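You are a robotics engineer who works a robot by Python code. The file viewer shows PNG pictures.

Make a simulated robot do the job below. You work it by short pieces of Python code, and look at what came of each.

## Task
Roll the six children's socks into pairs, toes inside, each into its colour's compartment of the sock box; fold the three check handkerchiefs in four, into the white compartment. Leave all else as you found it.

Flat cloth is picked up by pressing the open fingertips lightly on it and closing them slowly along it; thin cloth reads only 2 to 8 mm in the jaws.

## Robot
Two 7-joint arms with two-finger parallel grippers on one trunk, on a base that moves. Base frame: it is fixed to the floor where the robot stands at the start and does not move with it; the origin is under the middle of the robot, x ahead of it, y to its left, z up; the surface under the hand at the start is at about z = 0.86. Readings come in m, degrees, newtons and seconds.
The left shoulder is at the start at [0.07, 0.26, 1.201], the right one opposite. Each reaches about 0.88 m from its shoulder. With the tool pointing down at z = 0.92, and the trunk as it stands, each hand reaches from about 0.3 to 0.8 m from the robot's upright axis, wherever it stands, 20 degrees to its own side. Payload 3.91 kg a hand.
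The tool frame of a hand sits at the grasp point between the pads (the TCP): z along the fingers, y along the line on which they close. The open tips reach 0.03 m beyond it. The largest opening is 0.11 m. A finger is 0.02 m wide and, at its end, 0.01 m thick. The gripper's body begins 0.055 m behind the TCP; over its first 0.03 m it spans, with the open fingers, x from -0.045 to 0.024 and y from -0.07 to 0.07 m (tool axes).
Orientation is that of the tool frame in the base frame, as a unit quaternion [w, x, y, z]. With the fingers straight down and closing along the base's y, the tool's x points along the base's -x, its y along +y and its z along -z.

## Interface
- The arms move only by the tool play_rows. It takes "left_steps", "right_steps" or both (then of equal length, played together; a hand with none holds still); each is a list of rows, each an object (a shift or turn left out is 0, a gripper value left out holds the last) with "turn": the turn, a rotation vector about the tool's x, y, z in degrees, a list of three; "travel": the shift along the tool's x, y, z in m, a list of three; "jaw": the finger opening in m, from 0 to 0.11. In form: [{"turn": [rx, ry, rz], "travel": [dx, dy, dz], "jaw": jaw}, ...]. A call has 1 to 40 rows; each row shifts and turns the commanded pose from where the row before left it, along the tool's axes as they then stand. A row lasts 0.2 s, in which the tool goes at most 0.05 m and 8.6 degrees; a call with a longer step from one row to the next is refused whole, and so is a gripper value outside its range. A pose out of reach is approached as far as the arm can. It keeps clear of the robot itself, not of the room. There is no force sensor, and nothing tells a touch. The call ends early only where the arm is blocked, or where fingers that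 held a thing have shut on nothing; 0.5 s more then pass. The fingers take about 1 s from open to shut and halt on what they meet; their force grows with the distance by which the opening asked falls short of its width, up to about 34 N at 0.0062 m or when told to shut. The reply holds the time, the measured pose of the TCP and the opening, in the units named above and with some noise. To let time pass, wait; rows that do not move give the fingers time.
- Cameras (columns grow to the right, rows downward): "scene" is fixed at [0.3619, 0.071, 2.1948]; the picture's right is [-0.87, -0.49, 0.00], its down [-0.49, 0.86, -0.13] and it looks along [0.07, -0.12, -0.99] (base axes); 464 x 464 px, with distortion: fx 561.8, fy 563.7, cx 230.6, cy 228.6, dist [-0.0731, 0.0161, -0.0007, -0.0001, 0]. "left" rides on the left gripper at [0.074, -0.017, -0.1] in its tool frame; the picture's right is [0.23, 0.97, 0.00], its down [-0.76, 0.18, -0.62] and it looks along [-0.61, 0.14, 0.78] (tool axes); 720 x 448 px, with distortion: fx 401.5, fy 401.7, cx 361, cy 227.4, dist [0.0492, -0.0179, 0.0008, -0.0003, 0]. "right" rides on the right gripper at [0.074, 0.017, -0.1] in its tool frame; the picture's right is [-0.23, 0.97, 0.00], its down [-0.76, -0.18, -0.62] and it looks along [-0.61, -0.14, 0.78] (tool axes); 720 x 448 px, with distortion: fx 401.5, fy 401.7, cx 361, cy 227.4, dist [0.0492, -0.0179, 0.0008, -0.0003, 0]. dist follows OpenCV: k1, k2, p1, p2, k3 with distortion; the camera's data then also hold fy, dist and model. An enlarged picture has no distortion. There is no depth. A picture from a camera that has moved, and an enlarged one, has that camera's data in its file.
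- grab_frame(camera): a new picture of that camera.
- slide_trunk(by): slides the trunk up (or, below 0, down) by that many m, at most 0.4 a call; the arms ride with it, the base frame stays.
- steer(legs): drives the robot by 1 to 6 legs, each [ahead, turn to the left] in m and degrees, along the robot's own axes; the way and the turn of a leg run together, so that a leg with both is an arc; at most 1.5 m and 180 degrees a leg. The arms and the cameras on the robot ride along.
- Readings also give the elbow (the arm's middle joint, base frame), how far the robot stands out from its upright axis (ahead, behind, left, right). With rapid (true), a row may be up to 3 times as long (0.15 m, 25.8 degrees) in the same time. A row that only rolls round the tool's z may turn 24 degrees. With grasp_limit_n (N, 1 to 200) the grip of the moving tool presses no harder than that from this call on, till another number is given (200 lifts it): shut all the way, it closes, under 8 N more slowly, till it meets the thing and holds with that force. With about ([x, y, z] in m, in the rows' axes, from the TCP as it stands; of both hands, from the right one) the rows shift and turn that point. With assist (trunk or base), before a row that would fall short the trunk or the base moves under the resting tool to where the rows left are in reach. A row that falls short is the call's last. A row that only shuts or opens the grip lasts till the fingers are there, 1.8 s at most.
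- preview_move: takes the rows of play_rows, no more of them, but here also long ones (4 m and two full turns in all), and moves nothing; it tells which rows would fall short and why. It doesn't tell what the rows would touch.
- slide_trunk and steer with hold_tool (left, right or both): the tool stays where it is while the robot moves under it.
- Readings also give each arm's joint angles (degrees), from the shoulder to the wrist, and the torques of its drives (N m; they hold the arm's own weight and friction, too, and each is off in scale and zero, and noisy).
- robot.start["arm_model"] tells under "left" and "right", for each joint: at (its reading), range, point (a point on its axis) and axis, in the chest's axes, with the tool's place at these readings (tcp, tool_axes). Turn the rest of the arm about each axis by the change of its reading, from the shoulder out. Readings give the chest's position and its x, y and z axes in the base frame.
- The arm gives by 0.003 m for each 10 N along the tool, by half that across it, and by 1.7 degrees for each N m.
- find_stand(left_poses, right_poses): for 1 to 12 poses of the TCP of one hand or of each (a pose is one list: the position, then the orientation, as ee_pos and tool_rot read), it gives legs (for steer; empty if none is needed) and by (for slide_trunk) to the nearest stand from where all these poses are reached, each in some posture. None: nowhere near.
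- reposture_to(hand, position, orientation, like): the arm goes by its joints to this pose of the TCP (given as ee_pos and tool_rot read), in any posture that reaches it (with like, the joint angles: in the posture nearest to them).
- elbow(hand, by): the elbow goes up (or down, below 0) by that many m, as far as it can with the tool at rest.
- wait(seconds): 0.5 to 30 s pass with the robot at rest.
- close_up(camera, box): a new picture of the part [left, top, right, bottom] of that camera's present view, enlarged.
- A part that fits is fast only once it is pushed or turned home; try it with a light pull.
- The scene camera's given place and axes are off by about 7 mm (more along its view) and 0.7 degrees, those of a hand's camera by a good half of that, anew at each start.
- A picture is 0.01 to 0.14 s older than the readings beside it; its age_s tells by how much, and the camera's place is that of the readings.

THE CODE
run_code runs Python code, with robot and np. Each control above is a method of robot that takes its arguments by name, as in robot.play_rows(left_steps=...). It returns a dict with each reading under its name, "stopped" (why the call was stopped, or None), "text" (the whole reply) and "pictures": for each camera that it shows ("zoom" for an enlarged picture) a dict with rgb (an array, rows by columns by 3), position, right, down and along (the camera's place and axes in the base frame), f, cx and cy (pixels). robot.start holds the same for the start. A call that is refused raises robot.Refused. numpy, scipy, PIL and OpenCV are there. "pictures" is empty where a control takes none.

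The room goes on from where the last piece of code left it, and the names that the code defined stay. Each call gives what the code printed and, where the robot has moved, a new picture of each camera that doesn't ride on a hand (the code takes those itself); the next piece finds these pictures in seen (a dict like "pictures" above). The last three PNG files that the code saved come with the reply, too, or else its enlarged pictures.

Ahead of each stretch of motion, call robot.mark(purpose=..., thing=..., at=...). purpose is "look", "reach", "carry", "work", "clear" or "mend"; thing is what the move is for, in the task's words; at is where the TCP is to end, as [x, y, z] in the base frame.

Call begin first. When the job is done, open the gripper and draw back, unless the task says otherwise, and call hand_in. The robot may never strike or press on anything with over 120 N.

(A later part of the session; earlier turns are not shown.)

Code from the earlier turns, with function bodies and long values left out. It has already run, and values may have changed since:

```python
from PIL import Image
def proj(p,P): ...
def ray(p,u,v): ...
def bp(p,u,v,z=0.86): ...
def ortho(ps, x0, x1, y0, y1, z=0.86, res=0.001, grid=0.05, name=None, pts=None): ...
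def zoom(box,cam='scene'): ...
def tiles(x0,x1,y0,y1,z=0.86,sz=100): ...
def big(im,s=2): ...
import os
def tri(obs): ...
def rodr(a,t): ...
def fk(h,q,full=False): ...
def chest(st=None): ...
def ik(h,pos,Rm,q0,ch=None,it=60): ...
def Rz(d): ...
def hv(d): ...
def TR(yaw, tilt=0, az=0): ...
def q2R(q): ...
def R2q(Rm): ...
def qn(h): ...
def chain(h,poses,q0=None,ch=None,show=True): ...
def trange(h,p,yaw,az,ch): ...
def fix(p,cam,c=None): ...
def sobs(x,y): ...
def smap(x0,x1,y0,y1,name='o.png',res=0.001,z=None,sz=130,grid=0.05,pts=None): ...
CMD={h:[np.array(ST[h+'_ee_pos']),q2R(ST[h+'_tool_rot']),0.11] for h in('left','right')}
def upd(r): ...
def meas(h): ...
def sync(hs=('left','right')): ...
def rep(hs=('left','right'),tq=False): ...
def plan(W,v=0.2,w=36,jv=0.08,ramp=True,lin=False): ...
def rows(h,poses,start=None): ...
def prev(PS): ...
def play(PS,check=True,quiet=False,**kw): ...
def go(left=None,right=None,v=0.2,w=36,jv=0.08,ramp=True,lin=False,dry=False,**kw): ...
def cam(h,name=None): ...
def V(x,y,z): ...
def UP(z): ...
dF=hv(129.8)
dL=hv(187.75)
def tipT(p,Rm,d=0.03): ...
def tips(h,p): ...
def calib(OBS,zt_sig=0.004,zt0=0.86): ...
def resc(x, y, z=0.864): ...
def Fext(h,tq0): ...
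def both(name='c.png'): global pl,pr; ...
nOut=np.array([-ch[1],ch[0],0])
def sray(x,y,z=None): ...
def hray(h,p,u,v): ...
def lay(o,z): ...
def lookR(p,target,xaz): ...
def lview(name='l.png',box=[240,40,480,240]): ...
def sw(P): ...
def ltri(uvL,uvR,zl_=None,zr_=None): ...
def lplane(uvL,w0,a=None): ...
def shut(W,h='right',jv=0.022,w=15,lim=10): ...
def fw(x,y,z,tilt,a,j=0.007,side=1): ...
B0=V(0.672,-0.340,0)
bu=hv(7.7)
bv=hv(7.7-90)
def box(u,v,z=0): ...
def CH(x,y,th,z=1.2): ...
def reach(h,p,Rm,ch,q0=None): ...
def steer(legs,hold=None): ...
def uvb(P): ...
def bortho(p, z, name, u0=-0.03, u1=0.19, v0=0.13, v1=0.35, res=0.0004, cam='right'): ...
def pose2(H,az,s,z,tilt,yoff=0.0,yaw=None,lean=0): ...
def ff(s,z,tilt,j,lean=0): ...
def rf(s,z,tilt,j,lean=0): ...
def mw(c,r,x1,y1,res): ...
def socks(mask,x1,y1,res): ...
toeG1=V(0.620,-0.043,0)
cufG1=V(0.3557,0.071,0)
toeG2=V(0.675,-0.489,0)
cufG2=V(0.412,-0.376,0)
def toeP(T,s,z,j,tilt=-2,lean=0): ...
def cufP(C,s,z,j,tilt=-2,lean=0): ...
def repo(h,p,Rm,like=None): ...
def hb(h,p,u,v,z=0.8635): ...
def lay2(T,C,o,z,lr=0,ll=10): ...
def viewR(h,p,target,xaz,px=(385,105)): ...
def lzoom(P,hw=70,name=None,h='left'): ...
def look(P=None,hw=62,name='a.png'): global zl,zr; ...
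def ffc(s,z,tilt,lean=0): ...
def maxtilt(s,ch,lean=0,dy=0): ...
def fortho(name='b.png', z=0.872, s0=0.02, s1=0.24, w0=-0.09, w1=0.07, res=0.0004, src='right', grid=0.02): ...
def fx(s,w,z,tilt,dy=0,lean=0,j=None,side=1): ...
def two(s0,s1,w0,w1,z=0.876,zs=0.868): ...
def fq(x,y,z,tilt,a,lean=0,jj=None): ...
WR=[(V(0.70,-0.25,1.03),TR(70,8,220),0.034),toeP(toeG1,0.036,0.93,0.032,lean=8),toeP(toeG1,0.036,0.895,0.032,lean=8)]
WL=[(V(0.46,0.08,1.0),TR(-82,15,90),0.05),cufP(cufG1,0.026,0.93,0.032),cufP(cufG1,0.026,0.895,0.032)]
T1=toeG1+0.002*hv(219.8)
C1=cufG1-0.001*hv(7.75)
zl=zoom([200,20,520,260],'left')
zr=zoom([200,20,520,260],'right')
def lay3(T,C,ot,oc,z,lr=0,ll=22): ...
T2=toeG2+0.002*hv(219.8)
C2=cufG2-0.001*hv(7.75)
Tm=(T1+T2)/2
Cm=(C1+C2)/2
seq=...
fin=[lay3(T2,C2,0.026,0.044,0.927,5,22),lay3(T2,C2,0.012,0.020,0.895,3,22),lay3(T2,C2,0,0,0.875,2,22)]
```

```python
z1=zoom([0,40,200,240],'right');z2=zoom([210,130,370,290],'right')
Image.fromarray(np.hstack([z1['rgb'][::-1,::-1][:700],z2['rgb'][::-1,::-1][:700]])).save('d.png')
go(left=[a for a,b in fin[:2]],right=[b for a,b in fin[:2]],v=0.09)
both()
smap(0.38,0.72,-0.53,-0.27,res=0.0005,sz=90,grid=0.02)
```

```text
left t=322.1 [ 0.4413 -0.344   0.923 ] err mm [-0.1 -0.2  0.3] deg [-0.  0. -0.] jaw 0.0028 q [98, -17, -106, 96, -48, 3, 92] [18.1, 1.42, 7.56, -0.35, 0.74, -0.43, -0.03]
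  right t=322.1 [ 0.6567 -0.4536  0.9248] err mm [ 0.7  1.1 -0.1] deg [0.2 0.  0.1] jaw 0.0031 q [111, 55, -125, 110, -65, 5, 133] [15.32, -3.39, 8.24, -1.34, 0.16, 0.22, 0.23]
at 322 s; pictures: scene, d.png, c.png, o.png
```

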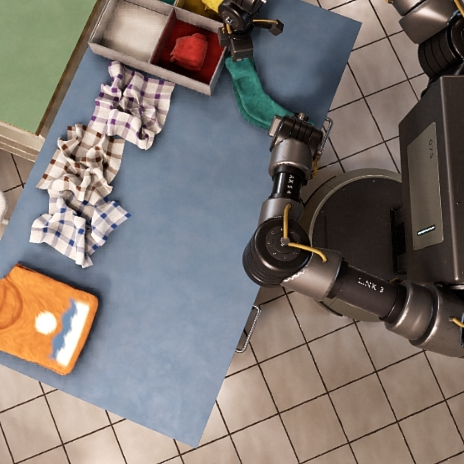

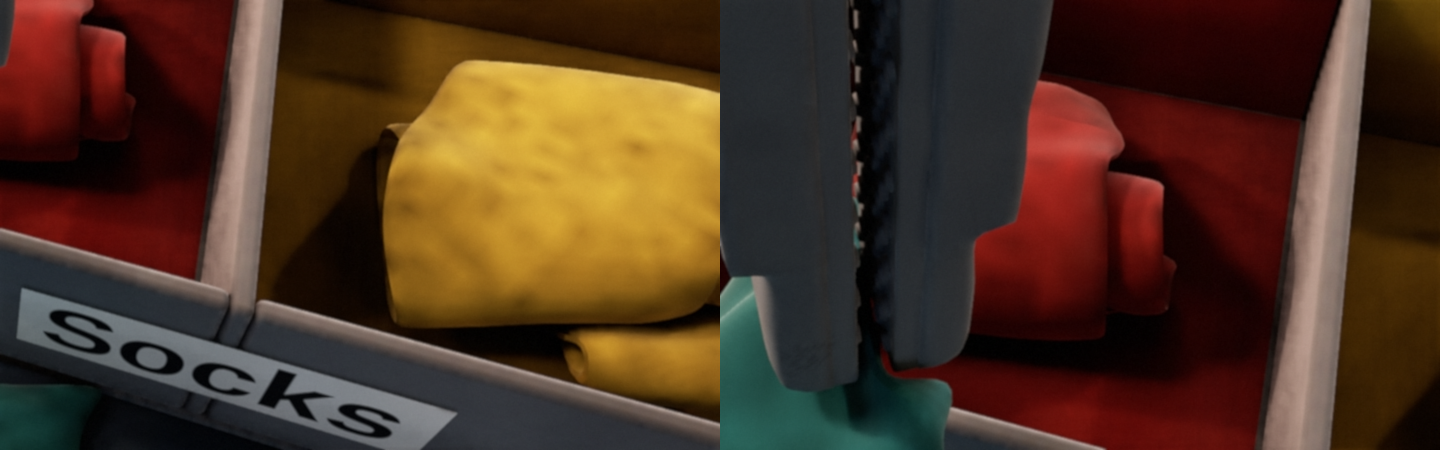

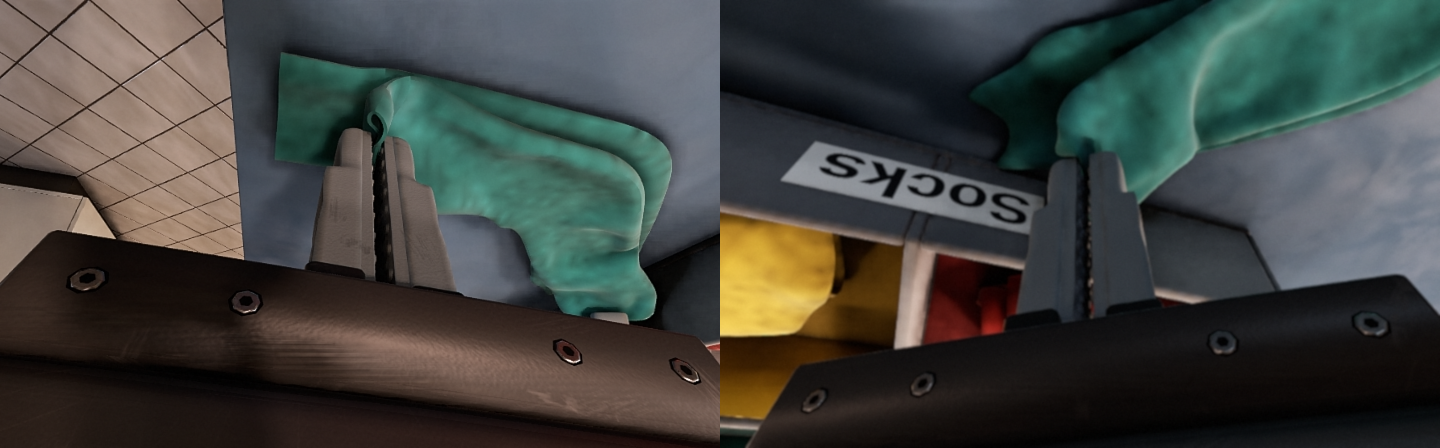

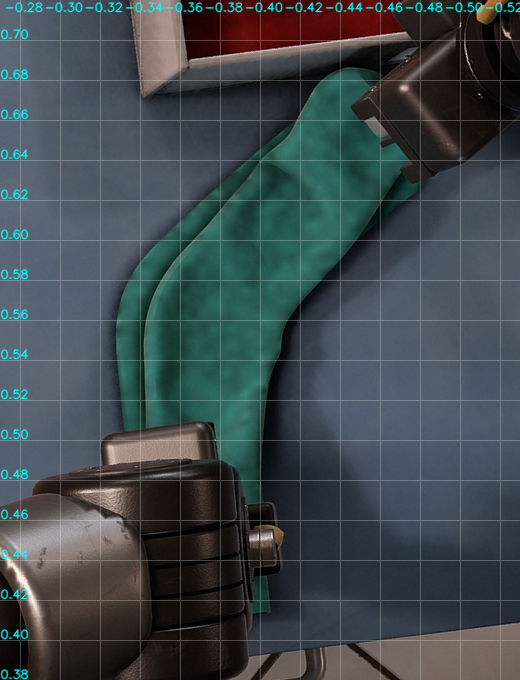

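```python
T2b=T2-0.003*dF+0.002*hv(219.8);C2b=C2+0.003*dL-0.003*nOut
a,b=lay3(T2b,C2b,0,0,0.8745,2,22)
go(left=[a],right=[b],v=0.06,quiet=True)
robot.mark(purpose='clear',thing='green sock',at=toeP(T2b,0.041,0.91,0.036)[0].tolist())
CMD['left'][2]=CMD['right'][2]=0.003
go(left=[cufP(C2b,0.026,0.8755,0.028,-6,22)],right=[toeP(T2b,0.037,0.8755,0.024,-4,4)],jv=0.06,ramp=False,grasp_limit_n=200,quiet=True)
pv=V(0.55,-0.10,0.99);Rv=viewR('left',pv,V(0.59,-0.39,0.88),90)
WL=[cufP(C2b,0.026,0.92,0.03,-4,24),(V(0.47,-0.24,1.0),TR(-85,30,110),0.07),(pv,Rv,0.11)]
WR=[toeP(T2b,0.039,0.895,0.028,-3,5),toeP(T2b,0.041,0.915,0.032,-2,5),toeP(T2b,0.041,0.915,0.036,-2,5)]
print(Rv.round(2))
go(left=WL,right=WR,v=0.2,w=40)
H=toeG2.copy();az=129.8;two(-0.04,0.20,-0.07,0.09,0.868,0.866)
look(P=H+0.06*hv(az)+UP(0.875),hw=70)
```

```text
[[ 0.3   0.95  0.08]
 [ 0.59 -0.12 -0.8 ]
 [-0.75  0.29 -0.6 ]]
  left t=327.2 [ 0.55   -0.0998  0.9901] err mm [0.  0.2 0.1] deg [-0.2  0.  -0.2] jaw 0.11 q [94, 14, -108, 73, -31, 47, 37] [24.24, -0.52, 6.95, -0.39, 1.1, 0.01, 0.01]
  right t=327.2 [ 0.6584 -0.4778  0.9443] err mm [0.6 0.9 0.1] deg [0.1 0.2 0.2] jaw 0.0361 q [114, 60, -124, 113, -69, 5, 130] [14.51, -4.09, 7.13, -1.76, 0.29, 0.2, 0.14]
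[ 0.675 -0.489  0.   ] 129.8
at 327 s; pictures: scene, b.png, a.png
```

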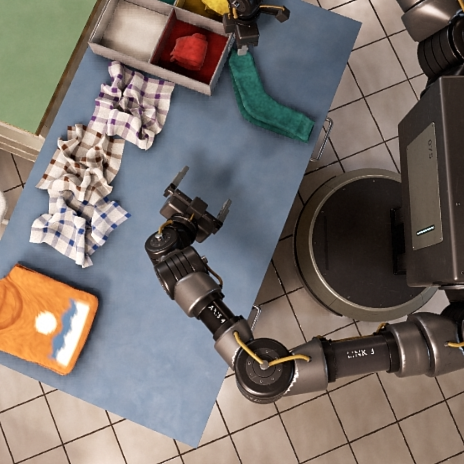

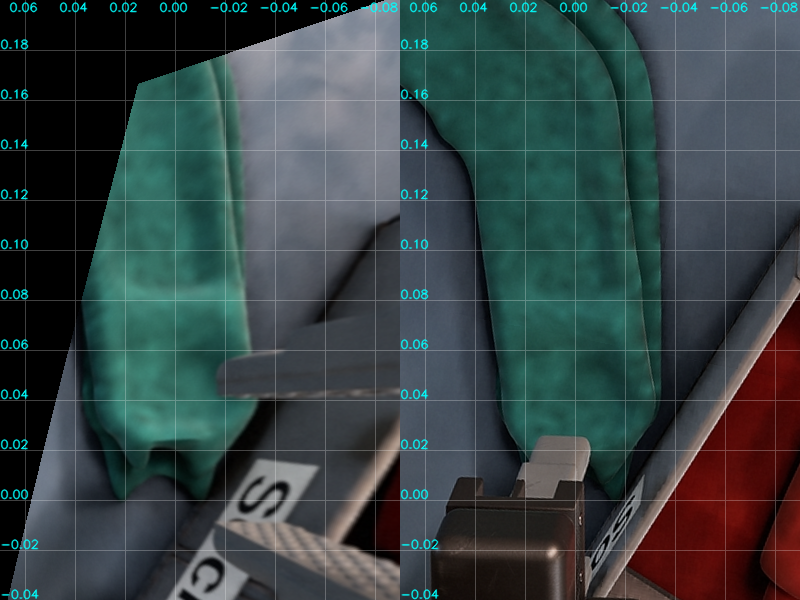

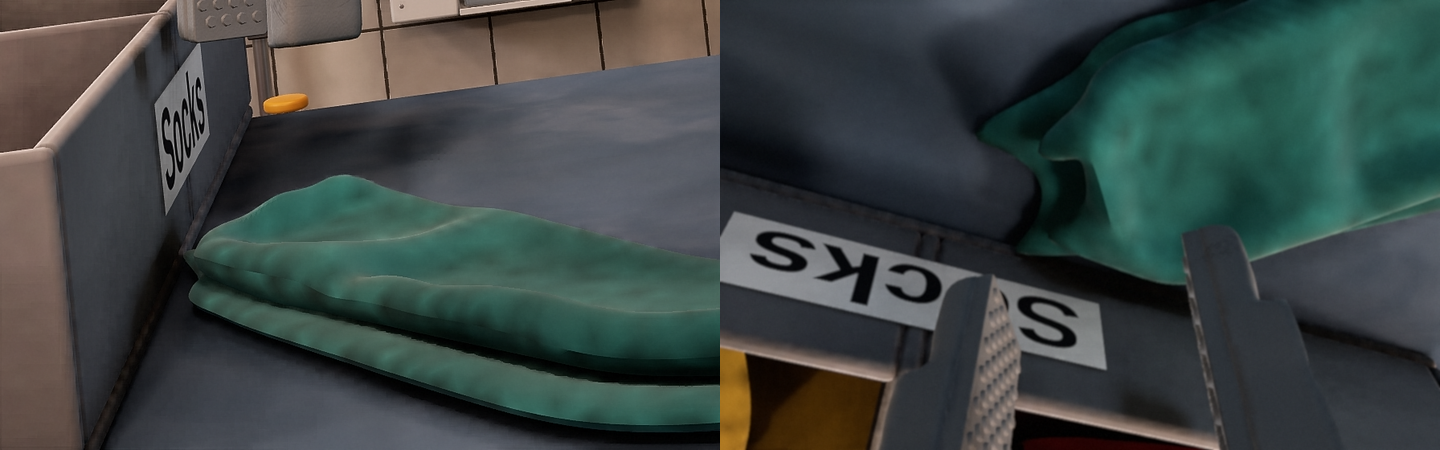

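```python
H=toeG2+0.005*hv(219.8);az=129.8
robot.mark(purpose='work',thing='green socks',at=ff(0.043,0.863,-3,0.036,-7)[0].tolist())
go(right=[ff(0.043,0.89,-2,0.036,-7),ff(0.043,0.8645,-3,0.036,-7)],v=0.06,w=25)
look(P=H+0.03*hv(az)+UP(0.875),hw=50,name='b.png')
shut([ff(0.043,0.8643,-4,0.024,-7),ff(0.043,0.8645,-3,0.013,-6)],lim=10)
look(P=H+0.04*hv(az)+UP(0.875),hw=50)
```

```text
right t=328.6 [ 0.6534 -0.4753  0.894 ] err mm [0.1 1.2 0.7] deg [-0.3 -0.   0.1] jaw 0.0361 q [107, 61, -124, 113, -62, -2, 129] [14.29, -1.79, 7.06, -1.32, 0.38, -0.02, 0.05]
  right t=331.5 [ 0.6467 -0.466   0.8946] err mm [0.3 1.4 0.6] deg [ 0.1 -0.1 -0. ] jaw 0.0031 q [106, 59, -124, 113, -62, -2, 132] [14.27, -3.05, 7.23, -1.03, 0.35, -0.06, 0.26]
at 332 s; pictures: scene, b.png, a.png
```

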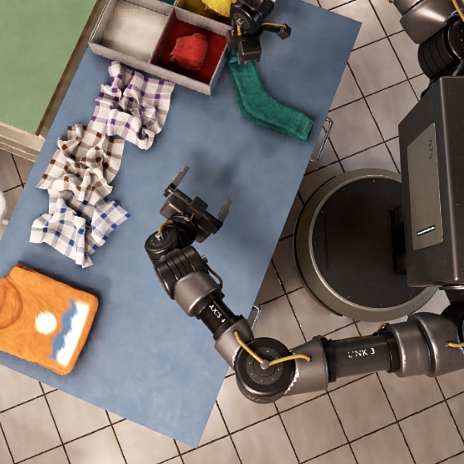

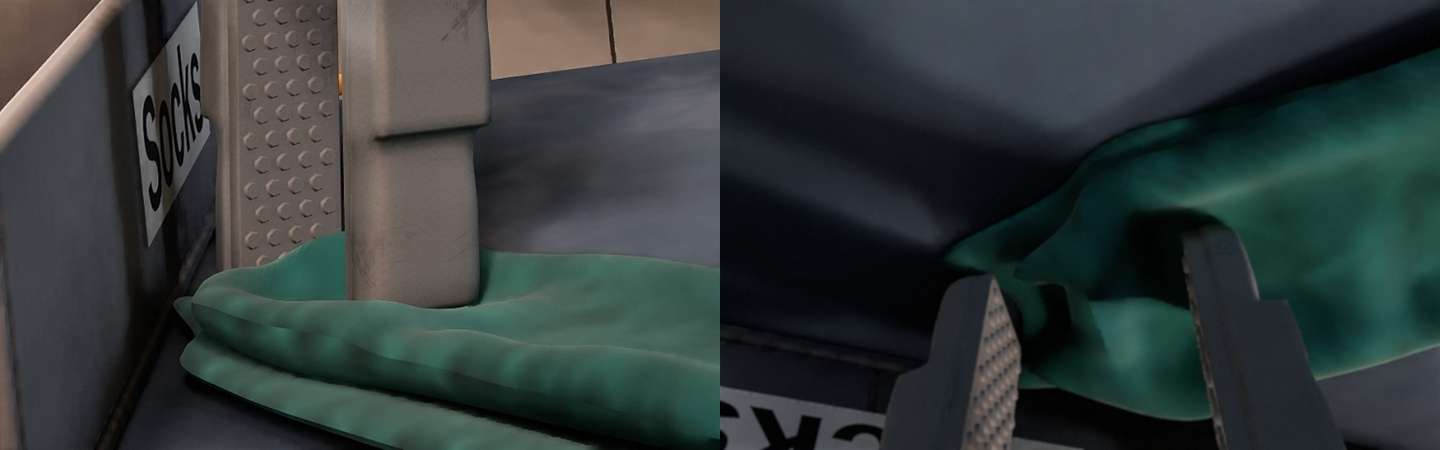

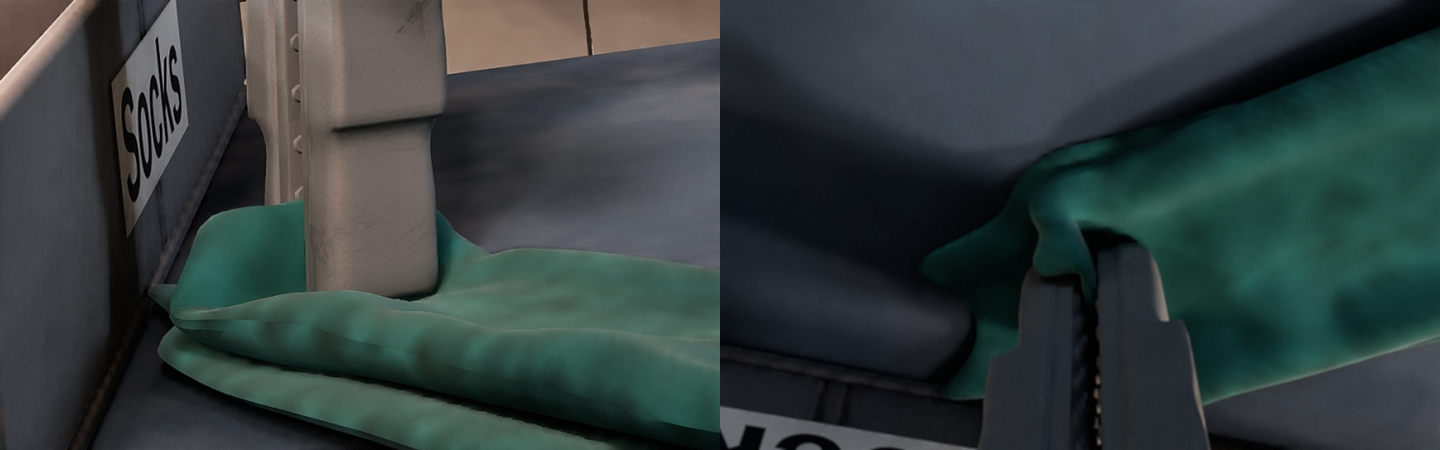

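```python
j=0.003
P=H+0.043*hv(az)+0.014*hv(219.8);az=126.5;H=P-0.043*hv(az)
robot.mark(purpose='mend',thing='green socks',at=ff(0.043,0.863,-4,0.036,0)[0].tolist())
go(right=[ffc(0.043,0.8636,0,-2)],v=0.03,w=15,quiet=True)
CMD['right'][2]=0.003
go(right=[ff(0.043,0.8638,4,0.02,0),ff(0.043,0.8638,2,0.04,0),ff(0.043,0.863,-4,0.04,0)],jv=0.06,w=20,ramp=False,grasp_limit_n=200)
two(-0.04,0.10,-0.06,0.06,0.864,0.866)
look(P=H+0.03*hv(az)+UP(0.875),hw=50)
```

```text
right t=334.2 [ 0.6462 -0.4847  0.8933] err mm [0.2 1.1 1.8] deg [ 0.2 -0.3  0.2] jaw 0.0406 q [107, 59, -125, 109, -65, 4, 131] [13.69, -2.27, 6.54, -1.54, 0.13, 0.25, 0.09]
[ 0.65845528 -0.50269174  0.        ] 126.5
at 334 s; pictures: scene, b.png, a.png
```

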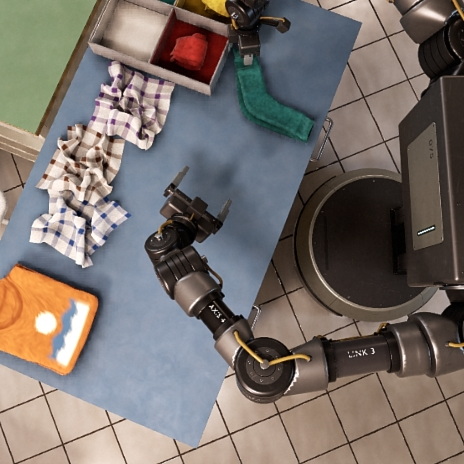

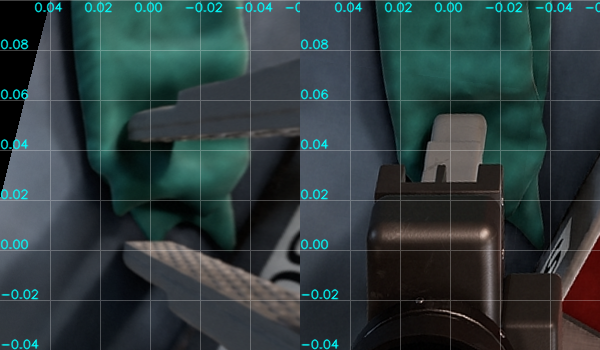

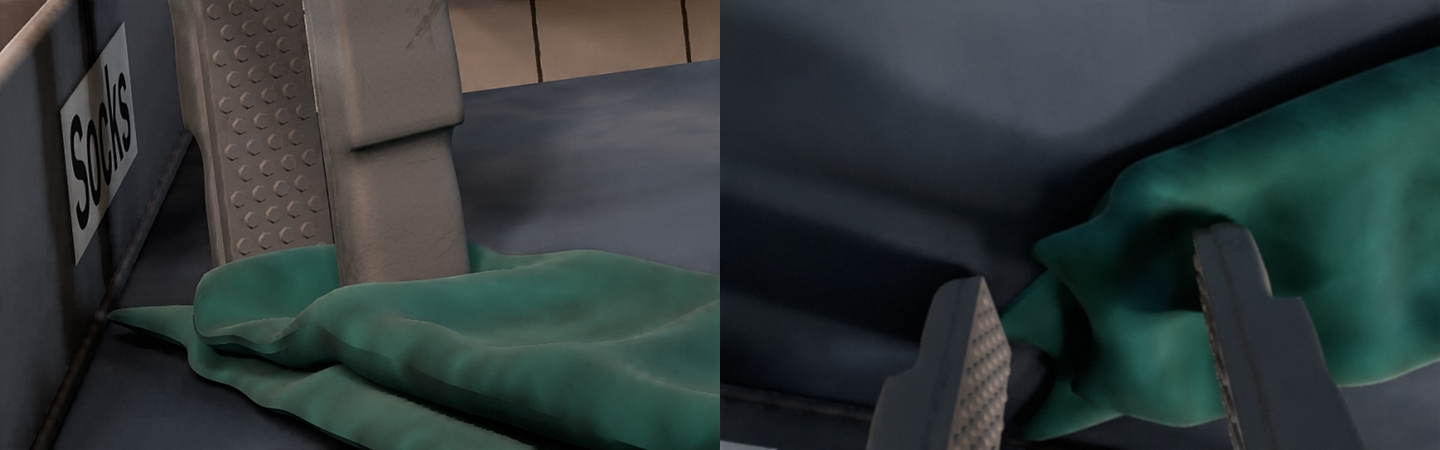

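```python
go(right=[ff(0.043,0.8632,-5,0.032,0),ff(0.043,0.8632,-6.5,0.022,0)],jv=0.025,w=15,ramp=False,lin=True,grasp_limit_n=10)
look(P=H+0.03*hv(az)+UP(0.875),hw=50)
```

```text
right t=335.4 [ 0.6419 -0.4788  0.8937] err mm [0.5 0.8 1.9] deg [ 0.  -0.1  0.1] jaw 0.026 q [106, 59, -124, 109, -64, 6, 131] [13.1, -2.76, 6.79, 0.13, 0.54, 0.53, 0.06]
at 336 s; pictures: scene, a.png
```

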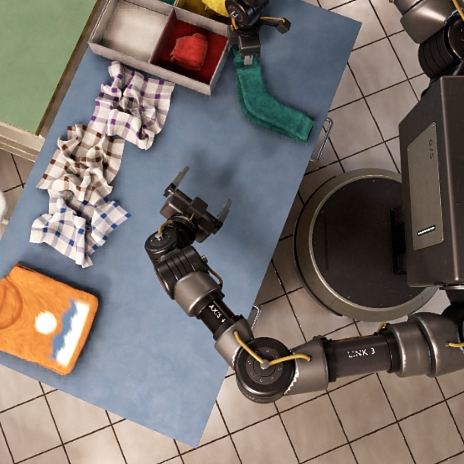

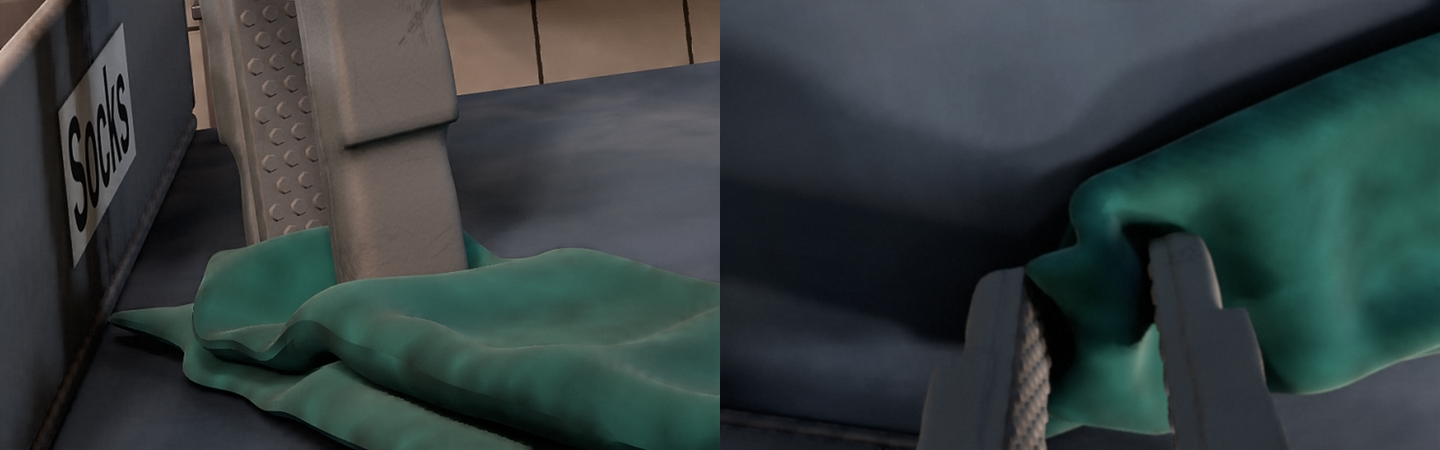

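```python
shut([ff(0.043,0.8632,-8,0.013,0)],lim=10)
look(P=H+0.035*hv(az)+UP(0.875),hw=50)
```

```text
right t=337.0 [ 0.64   -0.4759  0.8932] err mm [0.8 0.8 1.2] deg [ 0.   0.2 -0.2] jaw 0.0062 q [106, 60, -123, 109, -64, 7, 131] [13.16, -3.5, 6.28, -0.65, 0.27, 0.85, 0.18]
at 337 s; pictures: scene, a.png
```

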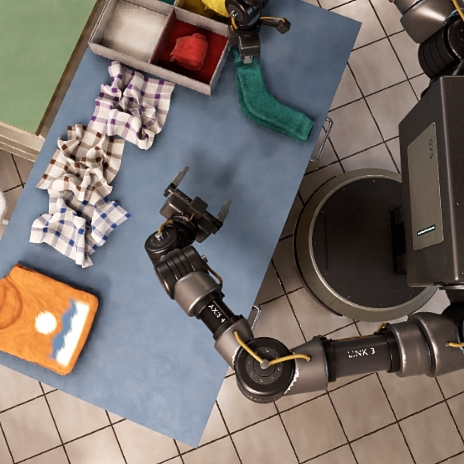

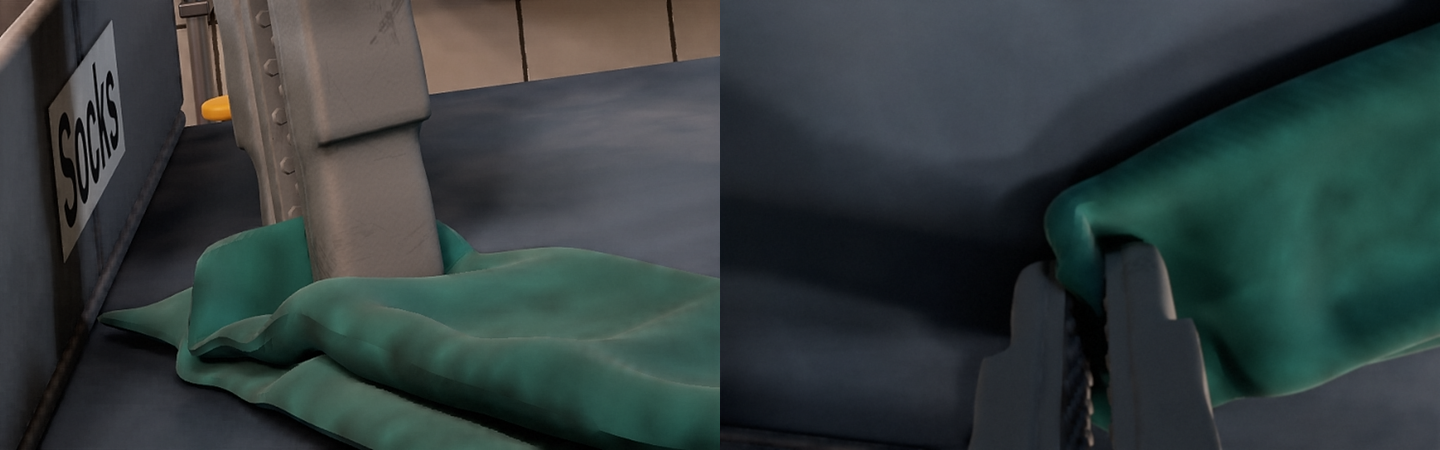

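```python
j=0.0062
W=[fx(0.047,0.0,0.880,2),fx(0.062,0.001,0.896,16),fx(0.084,0.002,0.892,30),fx(0.100,0.002,0.878,38)]
robot.mark(purpose='work',thing='green socks',at=W[-1][0].tolist())
go(right=W,v=0.06,w=30)
look(P=H+0.085*hv(az)+UP(0.878),hw=50)
two(0.0,0.20,-0.07,0.07,0.876,0.87)
```

```text
PREVIEW 10 right hand would fall short: row 8, 9, 10 (row 8: joint 5, 7 at its end (1 is at the shoulder); short by 0.012 m and 4.0 degrees; the last pose is in reach with the trunk moved by -0.2 m; with assist the robot looks for a place from which the rows are in reach)
Traceback (most recent call last):
  File "code145", line 4, in <module>
    go(right=W,v=0.06,w=30)
    ~~^^^^^^^^^^^^^^^^^^^^^
  File "code8", line 71, in go
    return play(PS,**kw)
  File "code8", line 57, in play
    if 'fall short' in t: print('PREVIEW',n,t);raise RuntimeError('short')
                                               ^^^^^^^^^^^^^^^^^^^^^^^^^^^
RuntimeError: short
at 337 s; pictures: scene
```

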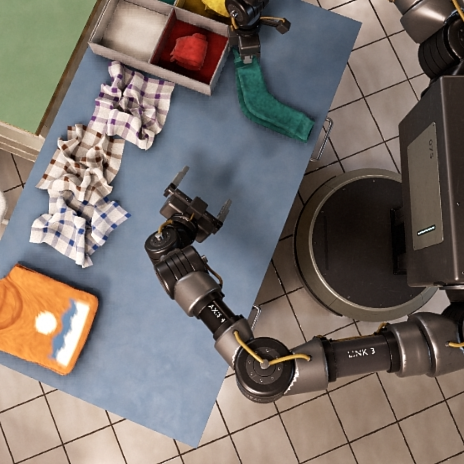

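```python
for ln,tl in ((4,38),(7,38),(10,38),(4,32),(7,34)):
    W=[fx(0.047,0.0,0.880,2),fx(0.062,0.001,0.896,16,0,ln/2),fx(0.084,0.002,0.892,tl-8,0,ln),fx(0.100,0.002,0.878,tl,0,ln)]
    print(ln,tl,end=' ');go(right=W,v=0.06,w=30,dry=True)
```

```text
4 38 10 right hand would fall short: row 8, 9, 10 (row 8: joint 5, 7 at its end (1 is at the shoulder); short by 0.005 m and 2.0 degrees; the last pose is in reach with the trunk moved by -0.15 m; with assist the robot looks for a place from which the rows are in reach)
7 38 10 right hand would fall short: row 9, 10 (row 9: joint 5, 7 at its end (1 is at the shoulder); short by 0.011 m and 3.0 degrees; the last pose is in reach with the trunk moved by -0.15 m; with assist the robot looks for a place from which the rows are in reach)
10 38 10 right hand would fall short: row 10 (row 10: joint 5, 7 at its end (1 is at the shoulder); short by 0.007 m and 2.0 degrees; the last pose is in reach with the trunk moved by -0.1 m; with assist the robot looks for a place from which the rows are in reach)
4 32 10 right hand would fall short: row 9, 10 (row 9: joint 5, 7 at its end (1 is at the shoulder); short by 0.004 m and 1.0 degrees; the last pose is in reach with the trunk moved by -0.1 m; with assist the robot looks for a place from which the rows are in reach)
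7 34 10 right hand would fall short: row 10 (row 10: joint 5, 7 at its end (1 is at the shoulder); short by 0.006 m and 2.0 degrees; the last pose is in reach with the trunk moved by -0.1 m; with assist the robot looks for a place from which the rows are in reach)
at 337 s; pictures: scene
```

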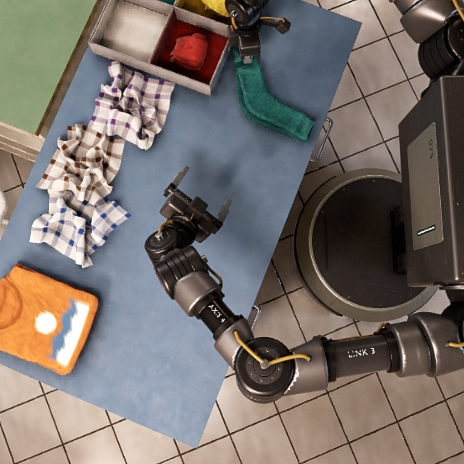

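```python
ln,tl=8,30
W=[fx(0.047,0.0,0.880,2),fx(0.062,0.001,0.896,13,1,ln/2),fx(0.084,0.002,0.892,tl-7,3,ln),fx(0.101,0.002,0.878,tl,4,ln)]
go(right=W,v=0.06,w=30)
look(P=H+0.085*hv(az)+UP(0.878),hw=50)
two(0.0,0.20,-0.07,0.07,0.876,0.87)
```

```text
right t=339.5 [ 0.5953 -0.4072  0.9058] err mm [0.  1.1 0.5] deg [ 0.3 -0.1  0.2] jaw 0.0053 q [109, 17, -138, 116, -76, 3, 171] [18.79, 0.05, 5.12, -0.58, -0.88, 0.02, 0.14]
[ 0.65845528 -0.50269174  0.        ] 126.5
at 339 s; pictures: scene, a.png, b.png
```

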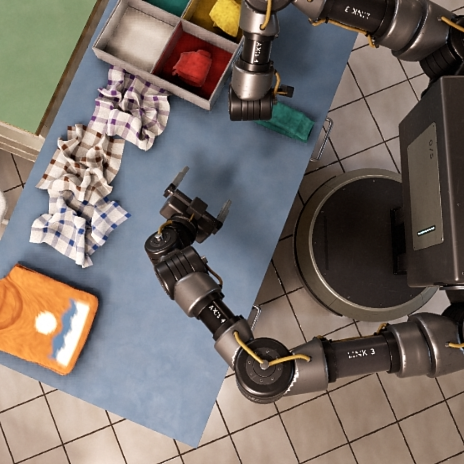

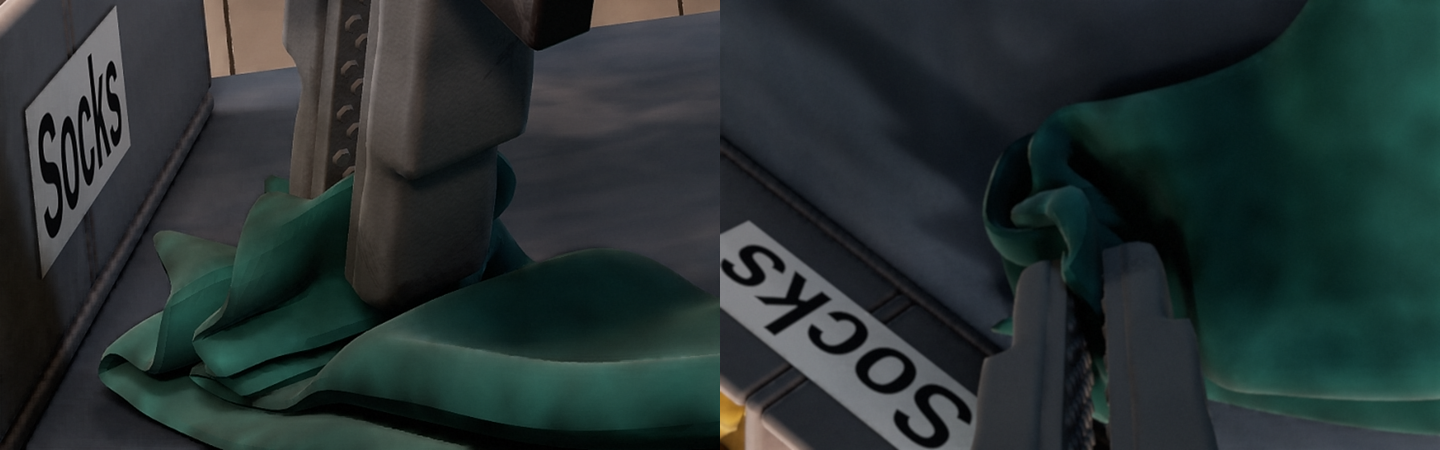

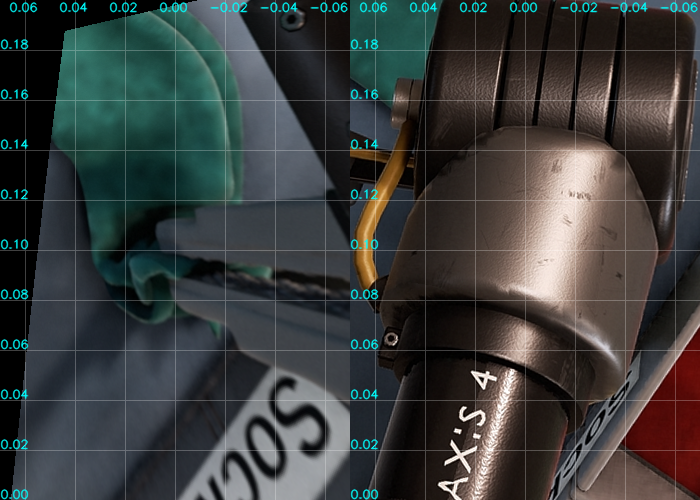

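```python
print(B0)
smap(0.60,1.04,-0.62,-0.26,res=0.0005,sz=90,z=0.917,grid=0.02)
z=lzoom(V(0.63,-0.42,0.89),110,'a.png')
```

```text
[ 0.672 -0.34   0.   ]
at 339 s; pictures: o.png, a.png
```

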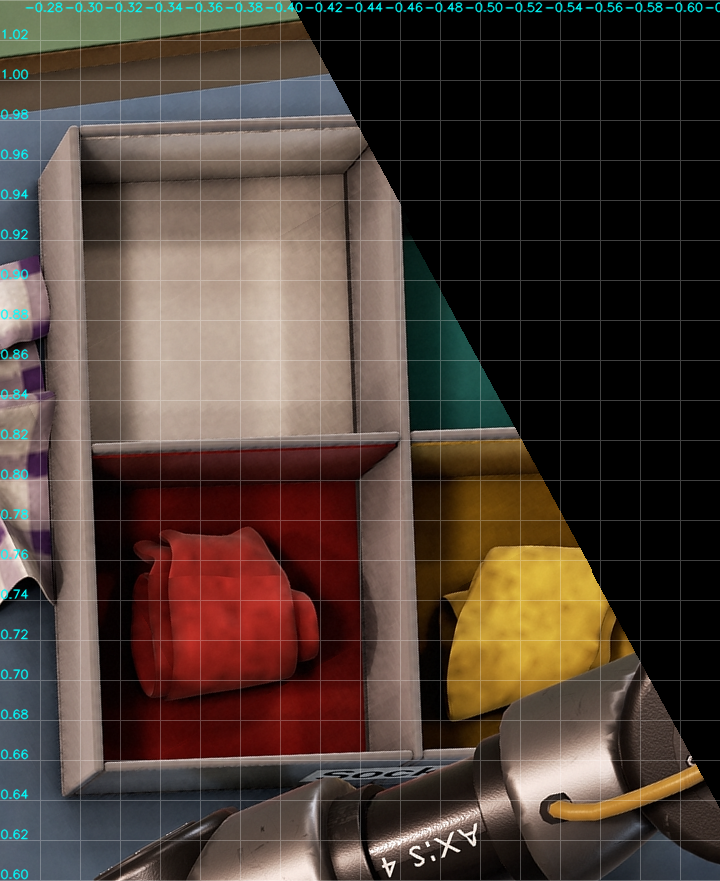

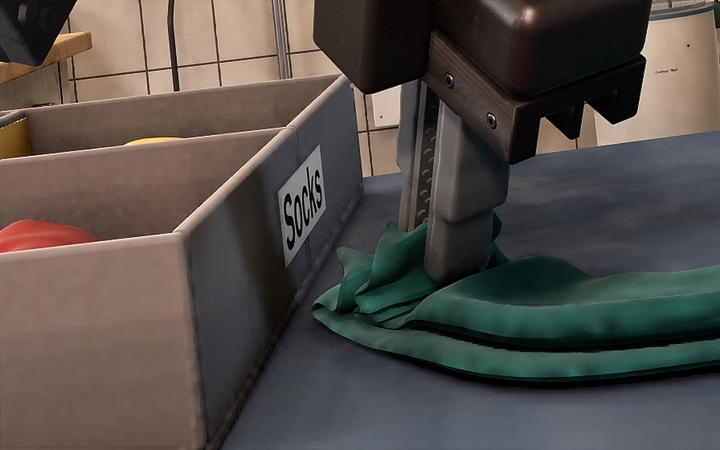

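```python
B0_old,bu_old,bv_old=B0.copy(),bu.copy(),bv.copy()
bu=hv(2.2);bv=hv(2.2-90);B0=V(0.657,-0.311,0)-0.006*bv
print(uvb(V(0.823,-0.462,0)))
H=H+0.101*hv(az)+0.002*hv(az-90);az=130.5;H=H-0.101*hv(az)
CMD['right'][2]=0.0055
robot.mark(purpose='work',thing='green socks',at=rf(0.104,0.89,0,0.04)[0].tolist())
go(right=[rf(0.097,0.885,16,0.018,6),rf(0.098,0.888,3,0.034,3),rf(0.103,0.893,0,0.04,2)],v=0.05,w=28,jv=0.05,grasp_limit_n=200)
look(P=H+0.095*hv(az)+UP(0.878),hw=50)
two(0.02,0.20,-0.07,0.07,0.876,0.87)
```

```text
[0.1601 0.1633]
  right t=341.2 [ 0.5867 -0.402   0.9228] err mm [ 0.2  0.9 -0.2] deg [-0.   0.1  0.1] jaw 0.0398 q [111, 43, -126, 120, -65, 5, 152] [16.45, -2.57, 6.87, -1.89, 0.22, 0.25, 0.08]
[ 0.66558014 -0.49711355  0.        ] 130.5
at 341 s; pictures: scene, a.png, b.png
```

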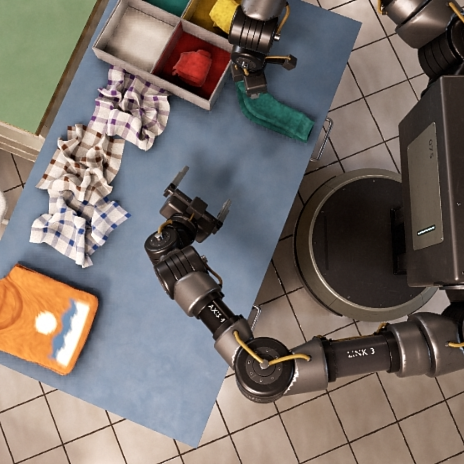

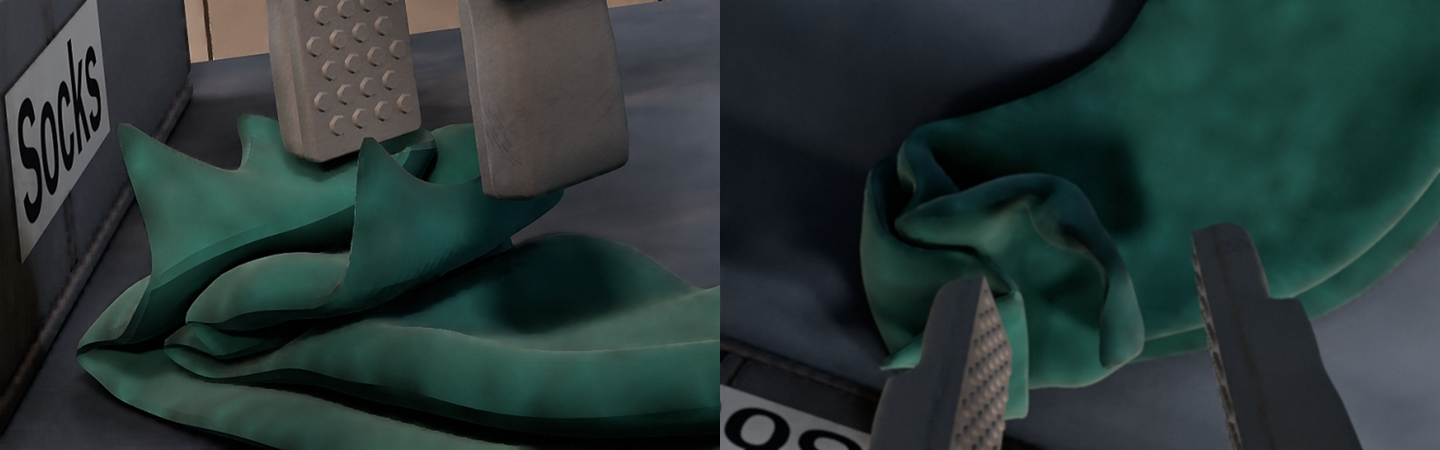

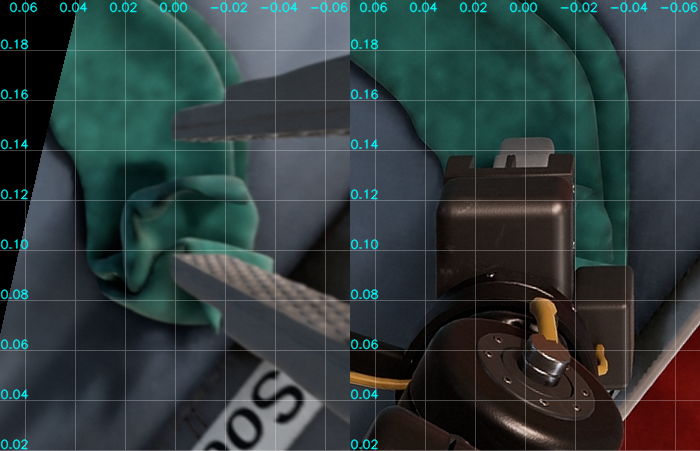

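```python
H=H+0.006*hv(az-90)
robot.mark(purpose='work',thing='green socks',at=rf(0.118,0.88,0,0.03)[0].tolist())
go(right=[rf(0.101,0.908,0,0.045,1),rf(0.075,0.912,0,0.065,0),rf(0.062,0.90,0,0.075,0)],v=0.07,w=28,jv=0.06)
look(P=H+0.09*hv(az)+UP(0.878),hw=50)
two(0.02,0.20,-0.07,0.07,0.885,0.87)
```

```text
right t=342.8 [ 0.6058 -0.4162  0.9301] err mm [0.3 1.4 0.1] deg [-0.1  0.2  0.1] jaw 0.0748 q [112, 47, -126, 119, -66, 4, 147] [17.27, -2.91, 6.72, -1.39, 0.0, 0.06, 0.12]
[ 0.67014258 -0.49321686  0.        ] 130.5
at 343 s; pictures: scene, a.png, b.png
```

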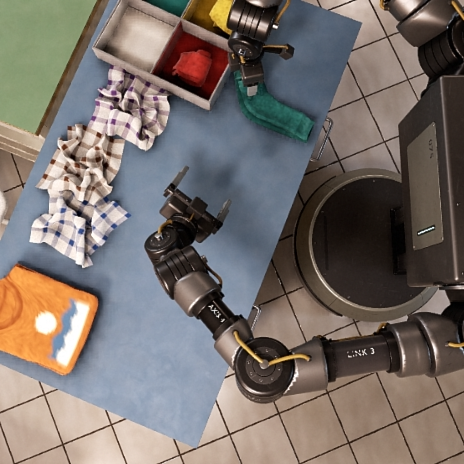

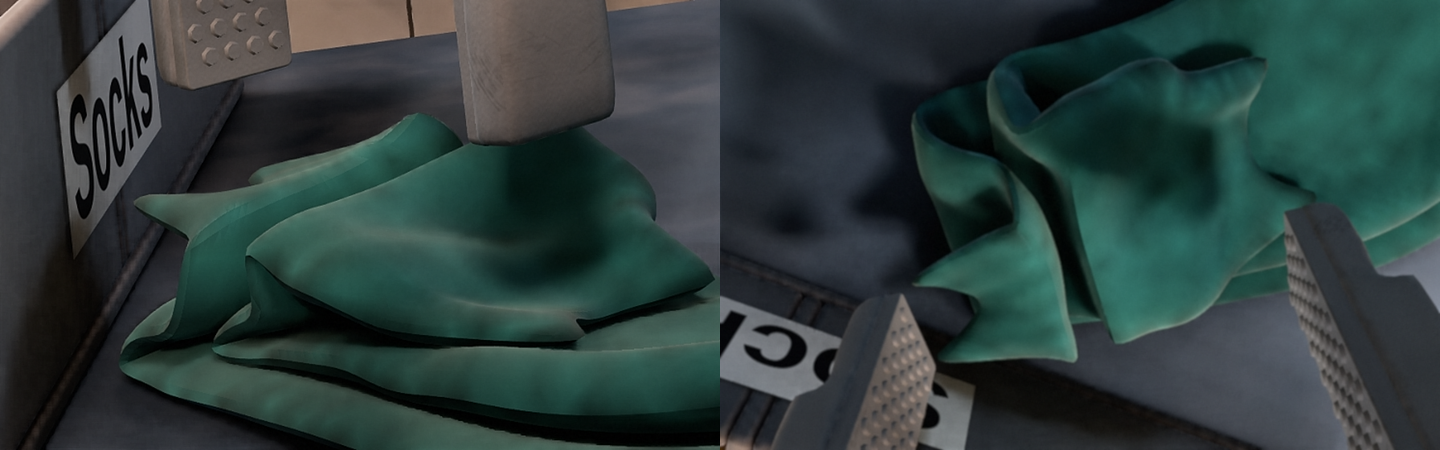

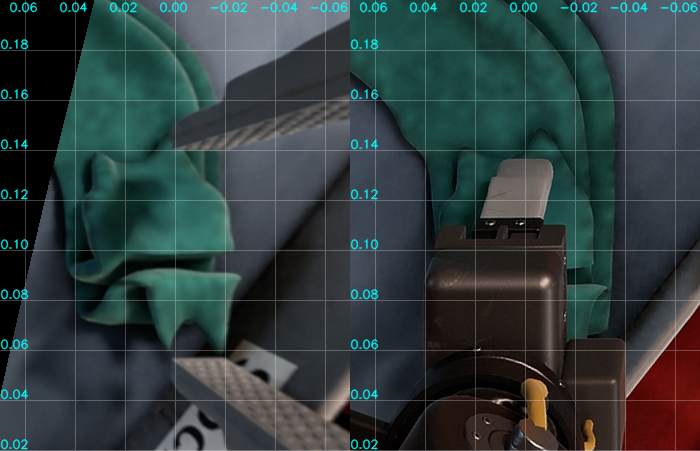

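```python
H=H+0.004*hv(az-90)
W=[rf(0.052,0.893,-4,0.078,-13),rf(0.052,0.879,-8,0.078,-14),rf(0.066,0.882,-6,0.066,-10),rf(0.090,0.892,-2,0.048,-4)]
go(right=W,v=0.05,w=28,jv=0.05)
look(P=H+0.09*hv(az)+UP(0.878),hw=50)
```

```text
right t=344.8 [ 0.5983 -0.4053  0.9231] err mm [0.1 0.8 0.4] deg [ 0.   0.1 -0.1] jaw 0.0482 q [109, 49, -121, 121, -66, -1, 148] [16.33, -2.29, 7.66, -1.35, 0.32, 0.3, 0.07]
at 345 s; pictures: scene, a.png
```

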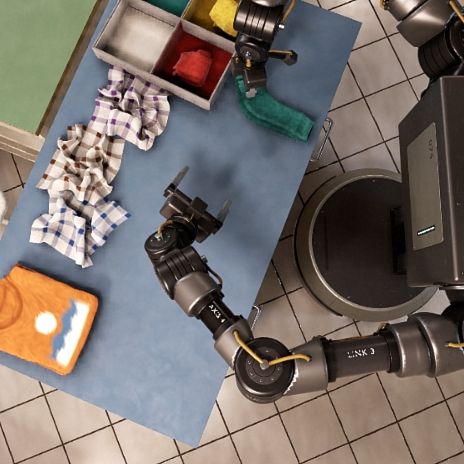

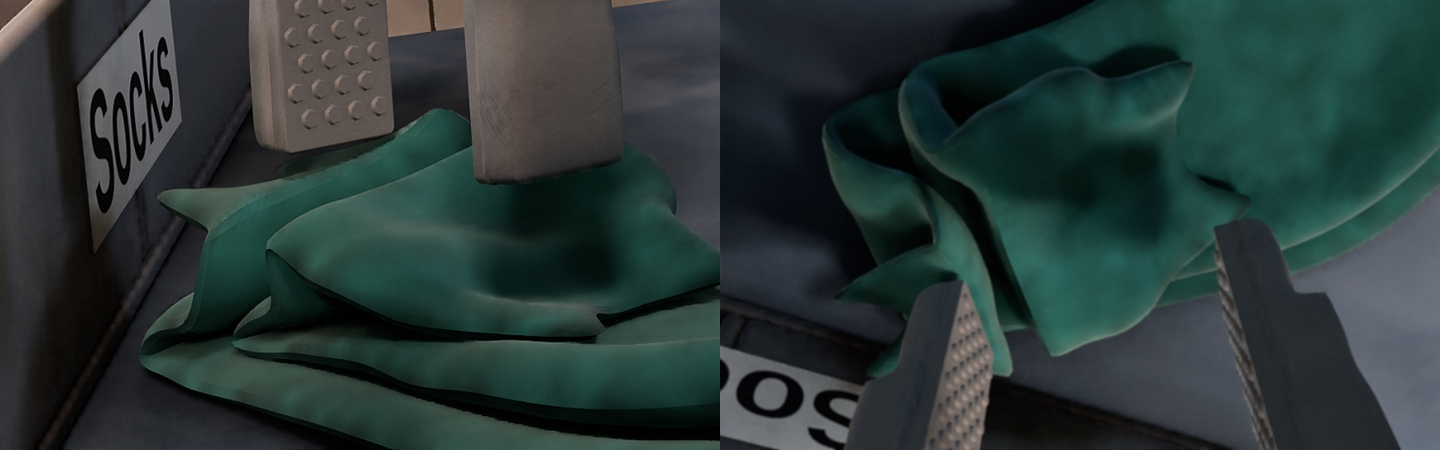

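```python
print(zl['rgb'].shape,zr['rgb'].shape)
def lr(pl,pr):
    # pl, pr in the look() picture
    hL,wL=zl['rgb'].shape[:2]
    def ray(p,h,u,v):
        q=fix(p,h);d=q['along']+(u-q['cx'])/q['f']*q['right']+(v-q['cy'])/q['f']*q['down'];return q['position'],d/np.linalg.norm(d)
    r1=ray(zl,'left',wL-1-pl[0],hL-1-pl[1]);r2=ray(zr,'right',pr[0]-wL,pr[1])
    A=sum(np.eye(3)-np.outer(d,d) for o,d in(r1,r2));b=sum((np.eye(3)-np.outer(d,d))@o for o,d in(r1,r2));P=np.linalg.solve(A,b)
    e=np.linalg.norm(np.cross(P-r1[0],r1[1]));D=P-H
    return np.array([D@hv(az),-(D@hv(az-90)),P[2],e]).round(4)
print('horn R',lr((157,195),(868,376)));print('apex R',lr((206,232),(1010,374)));print('upper R',lr((268,247),(1053,355)));print('finger',lr((290,153),(992,372)))
print('upper horn',lr((715,262),(1247,208)))
```

```text
(450, 720, 3) (450, 720, 3)
horn R [ 5.73e-02 -1.54e-02  8.82e-01  2.00e-04]
apex R [ 8.880e-02 -2.430e-02  8.825e-01  4.000e-04]
upper R [ 1.002e-01 -2.150e-02  8.816e-01  4.000e-04]
finger [ 0.0896 -0.0116  0.8926  0.0022]
upper horn [0.1524 0.0103 0.8803 0.0078]
at 345 s; pictures: none, as the robot has not moved
```

```python
robot.mark(purpose='mend',thing='green socks',at=ff(0.160,0.865,20,0.04)[0].tolist())
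go(right=[rf(0.082,0.893,4,0.07,0),ff(0.160,0.865,8.5,0.080,0)],v=0.05,w=25,jv=0.05,quiet=True)
look(P=H+0.10*hv(az)+UP(0.878),hw=55,name='b.png')
go(right=[ff(0.160,0.865,12,0.062,2),ff(0.160,0.865,19,0.044,4)],jv=0.03,w=15,ramp=False,lin=True)
look(P=H+0.10*hv(az)+UP(0.878),hw=55)
```

```text
right t=348.1 [ 0.5779 -0.3749  0.9026] err mm [-0.1  1.1  2.1] deg [ 0.1 -0.1  0.2] jaw 0.0434 q [107, 24, -128, 118, -76, 0, 168] [17.32, 0.38, 6.1, -0.98, -0.06, 0.21, 0.2]
at 348 s; pictures: scene, b.png, a.png
```

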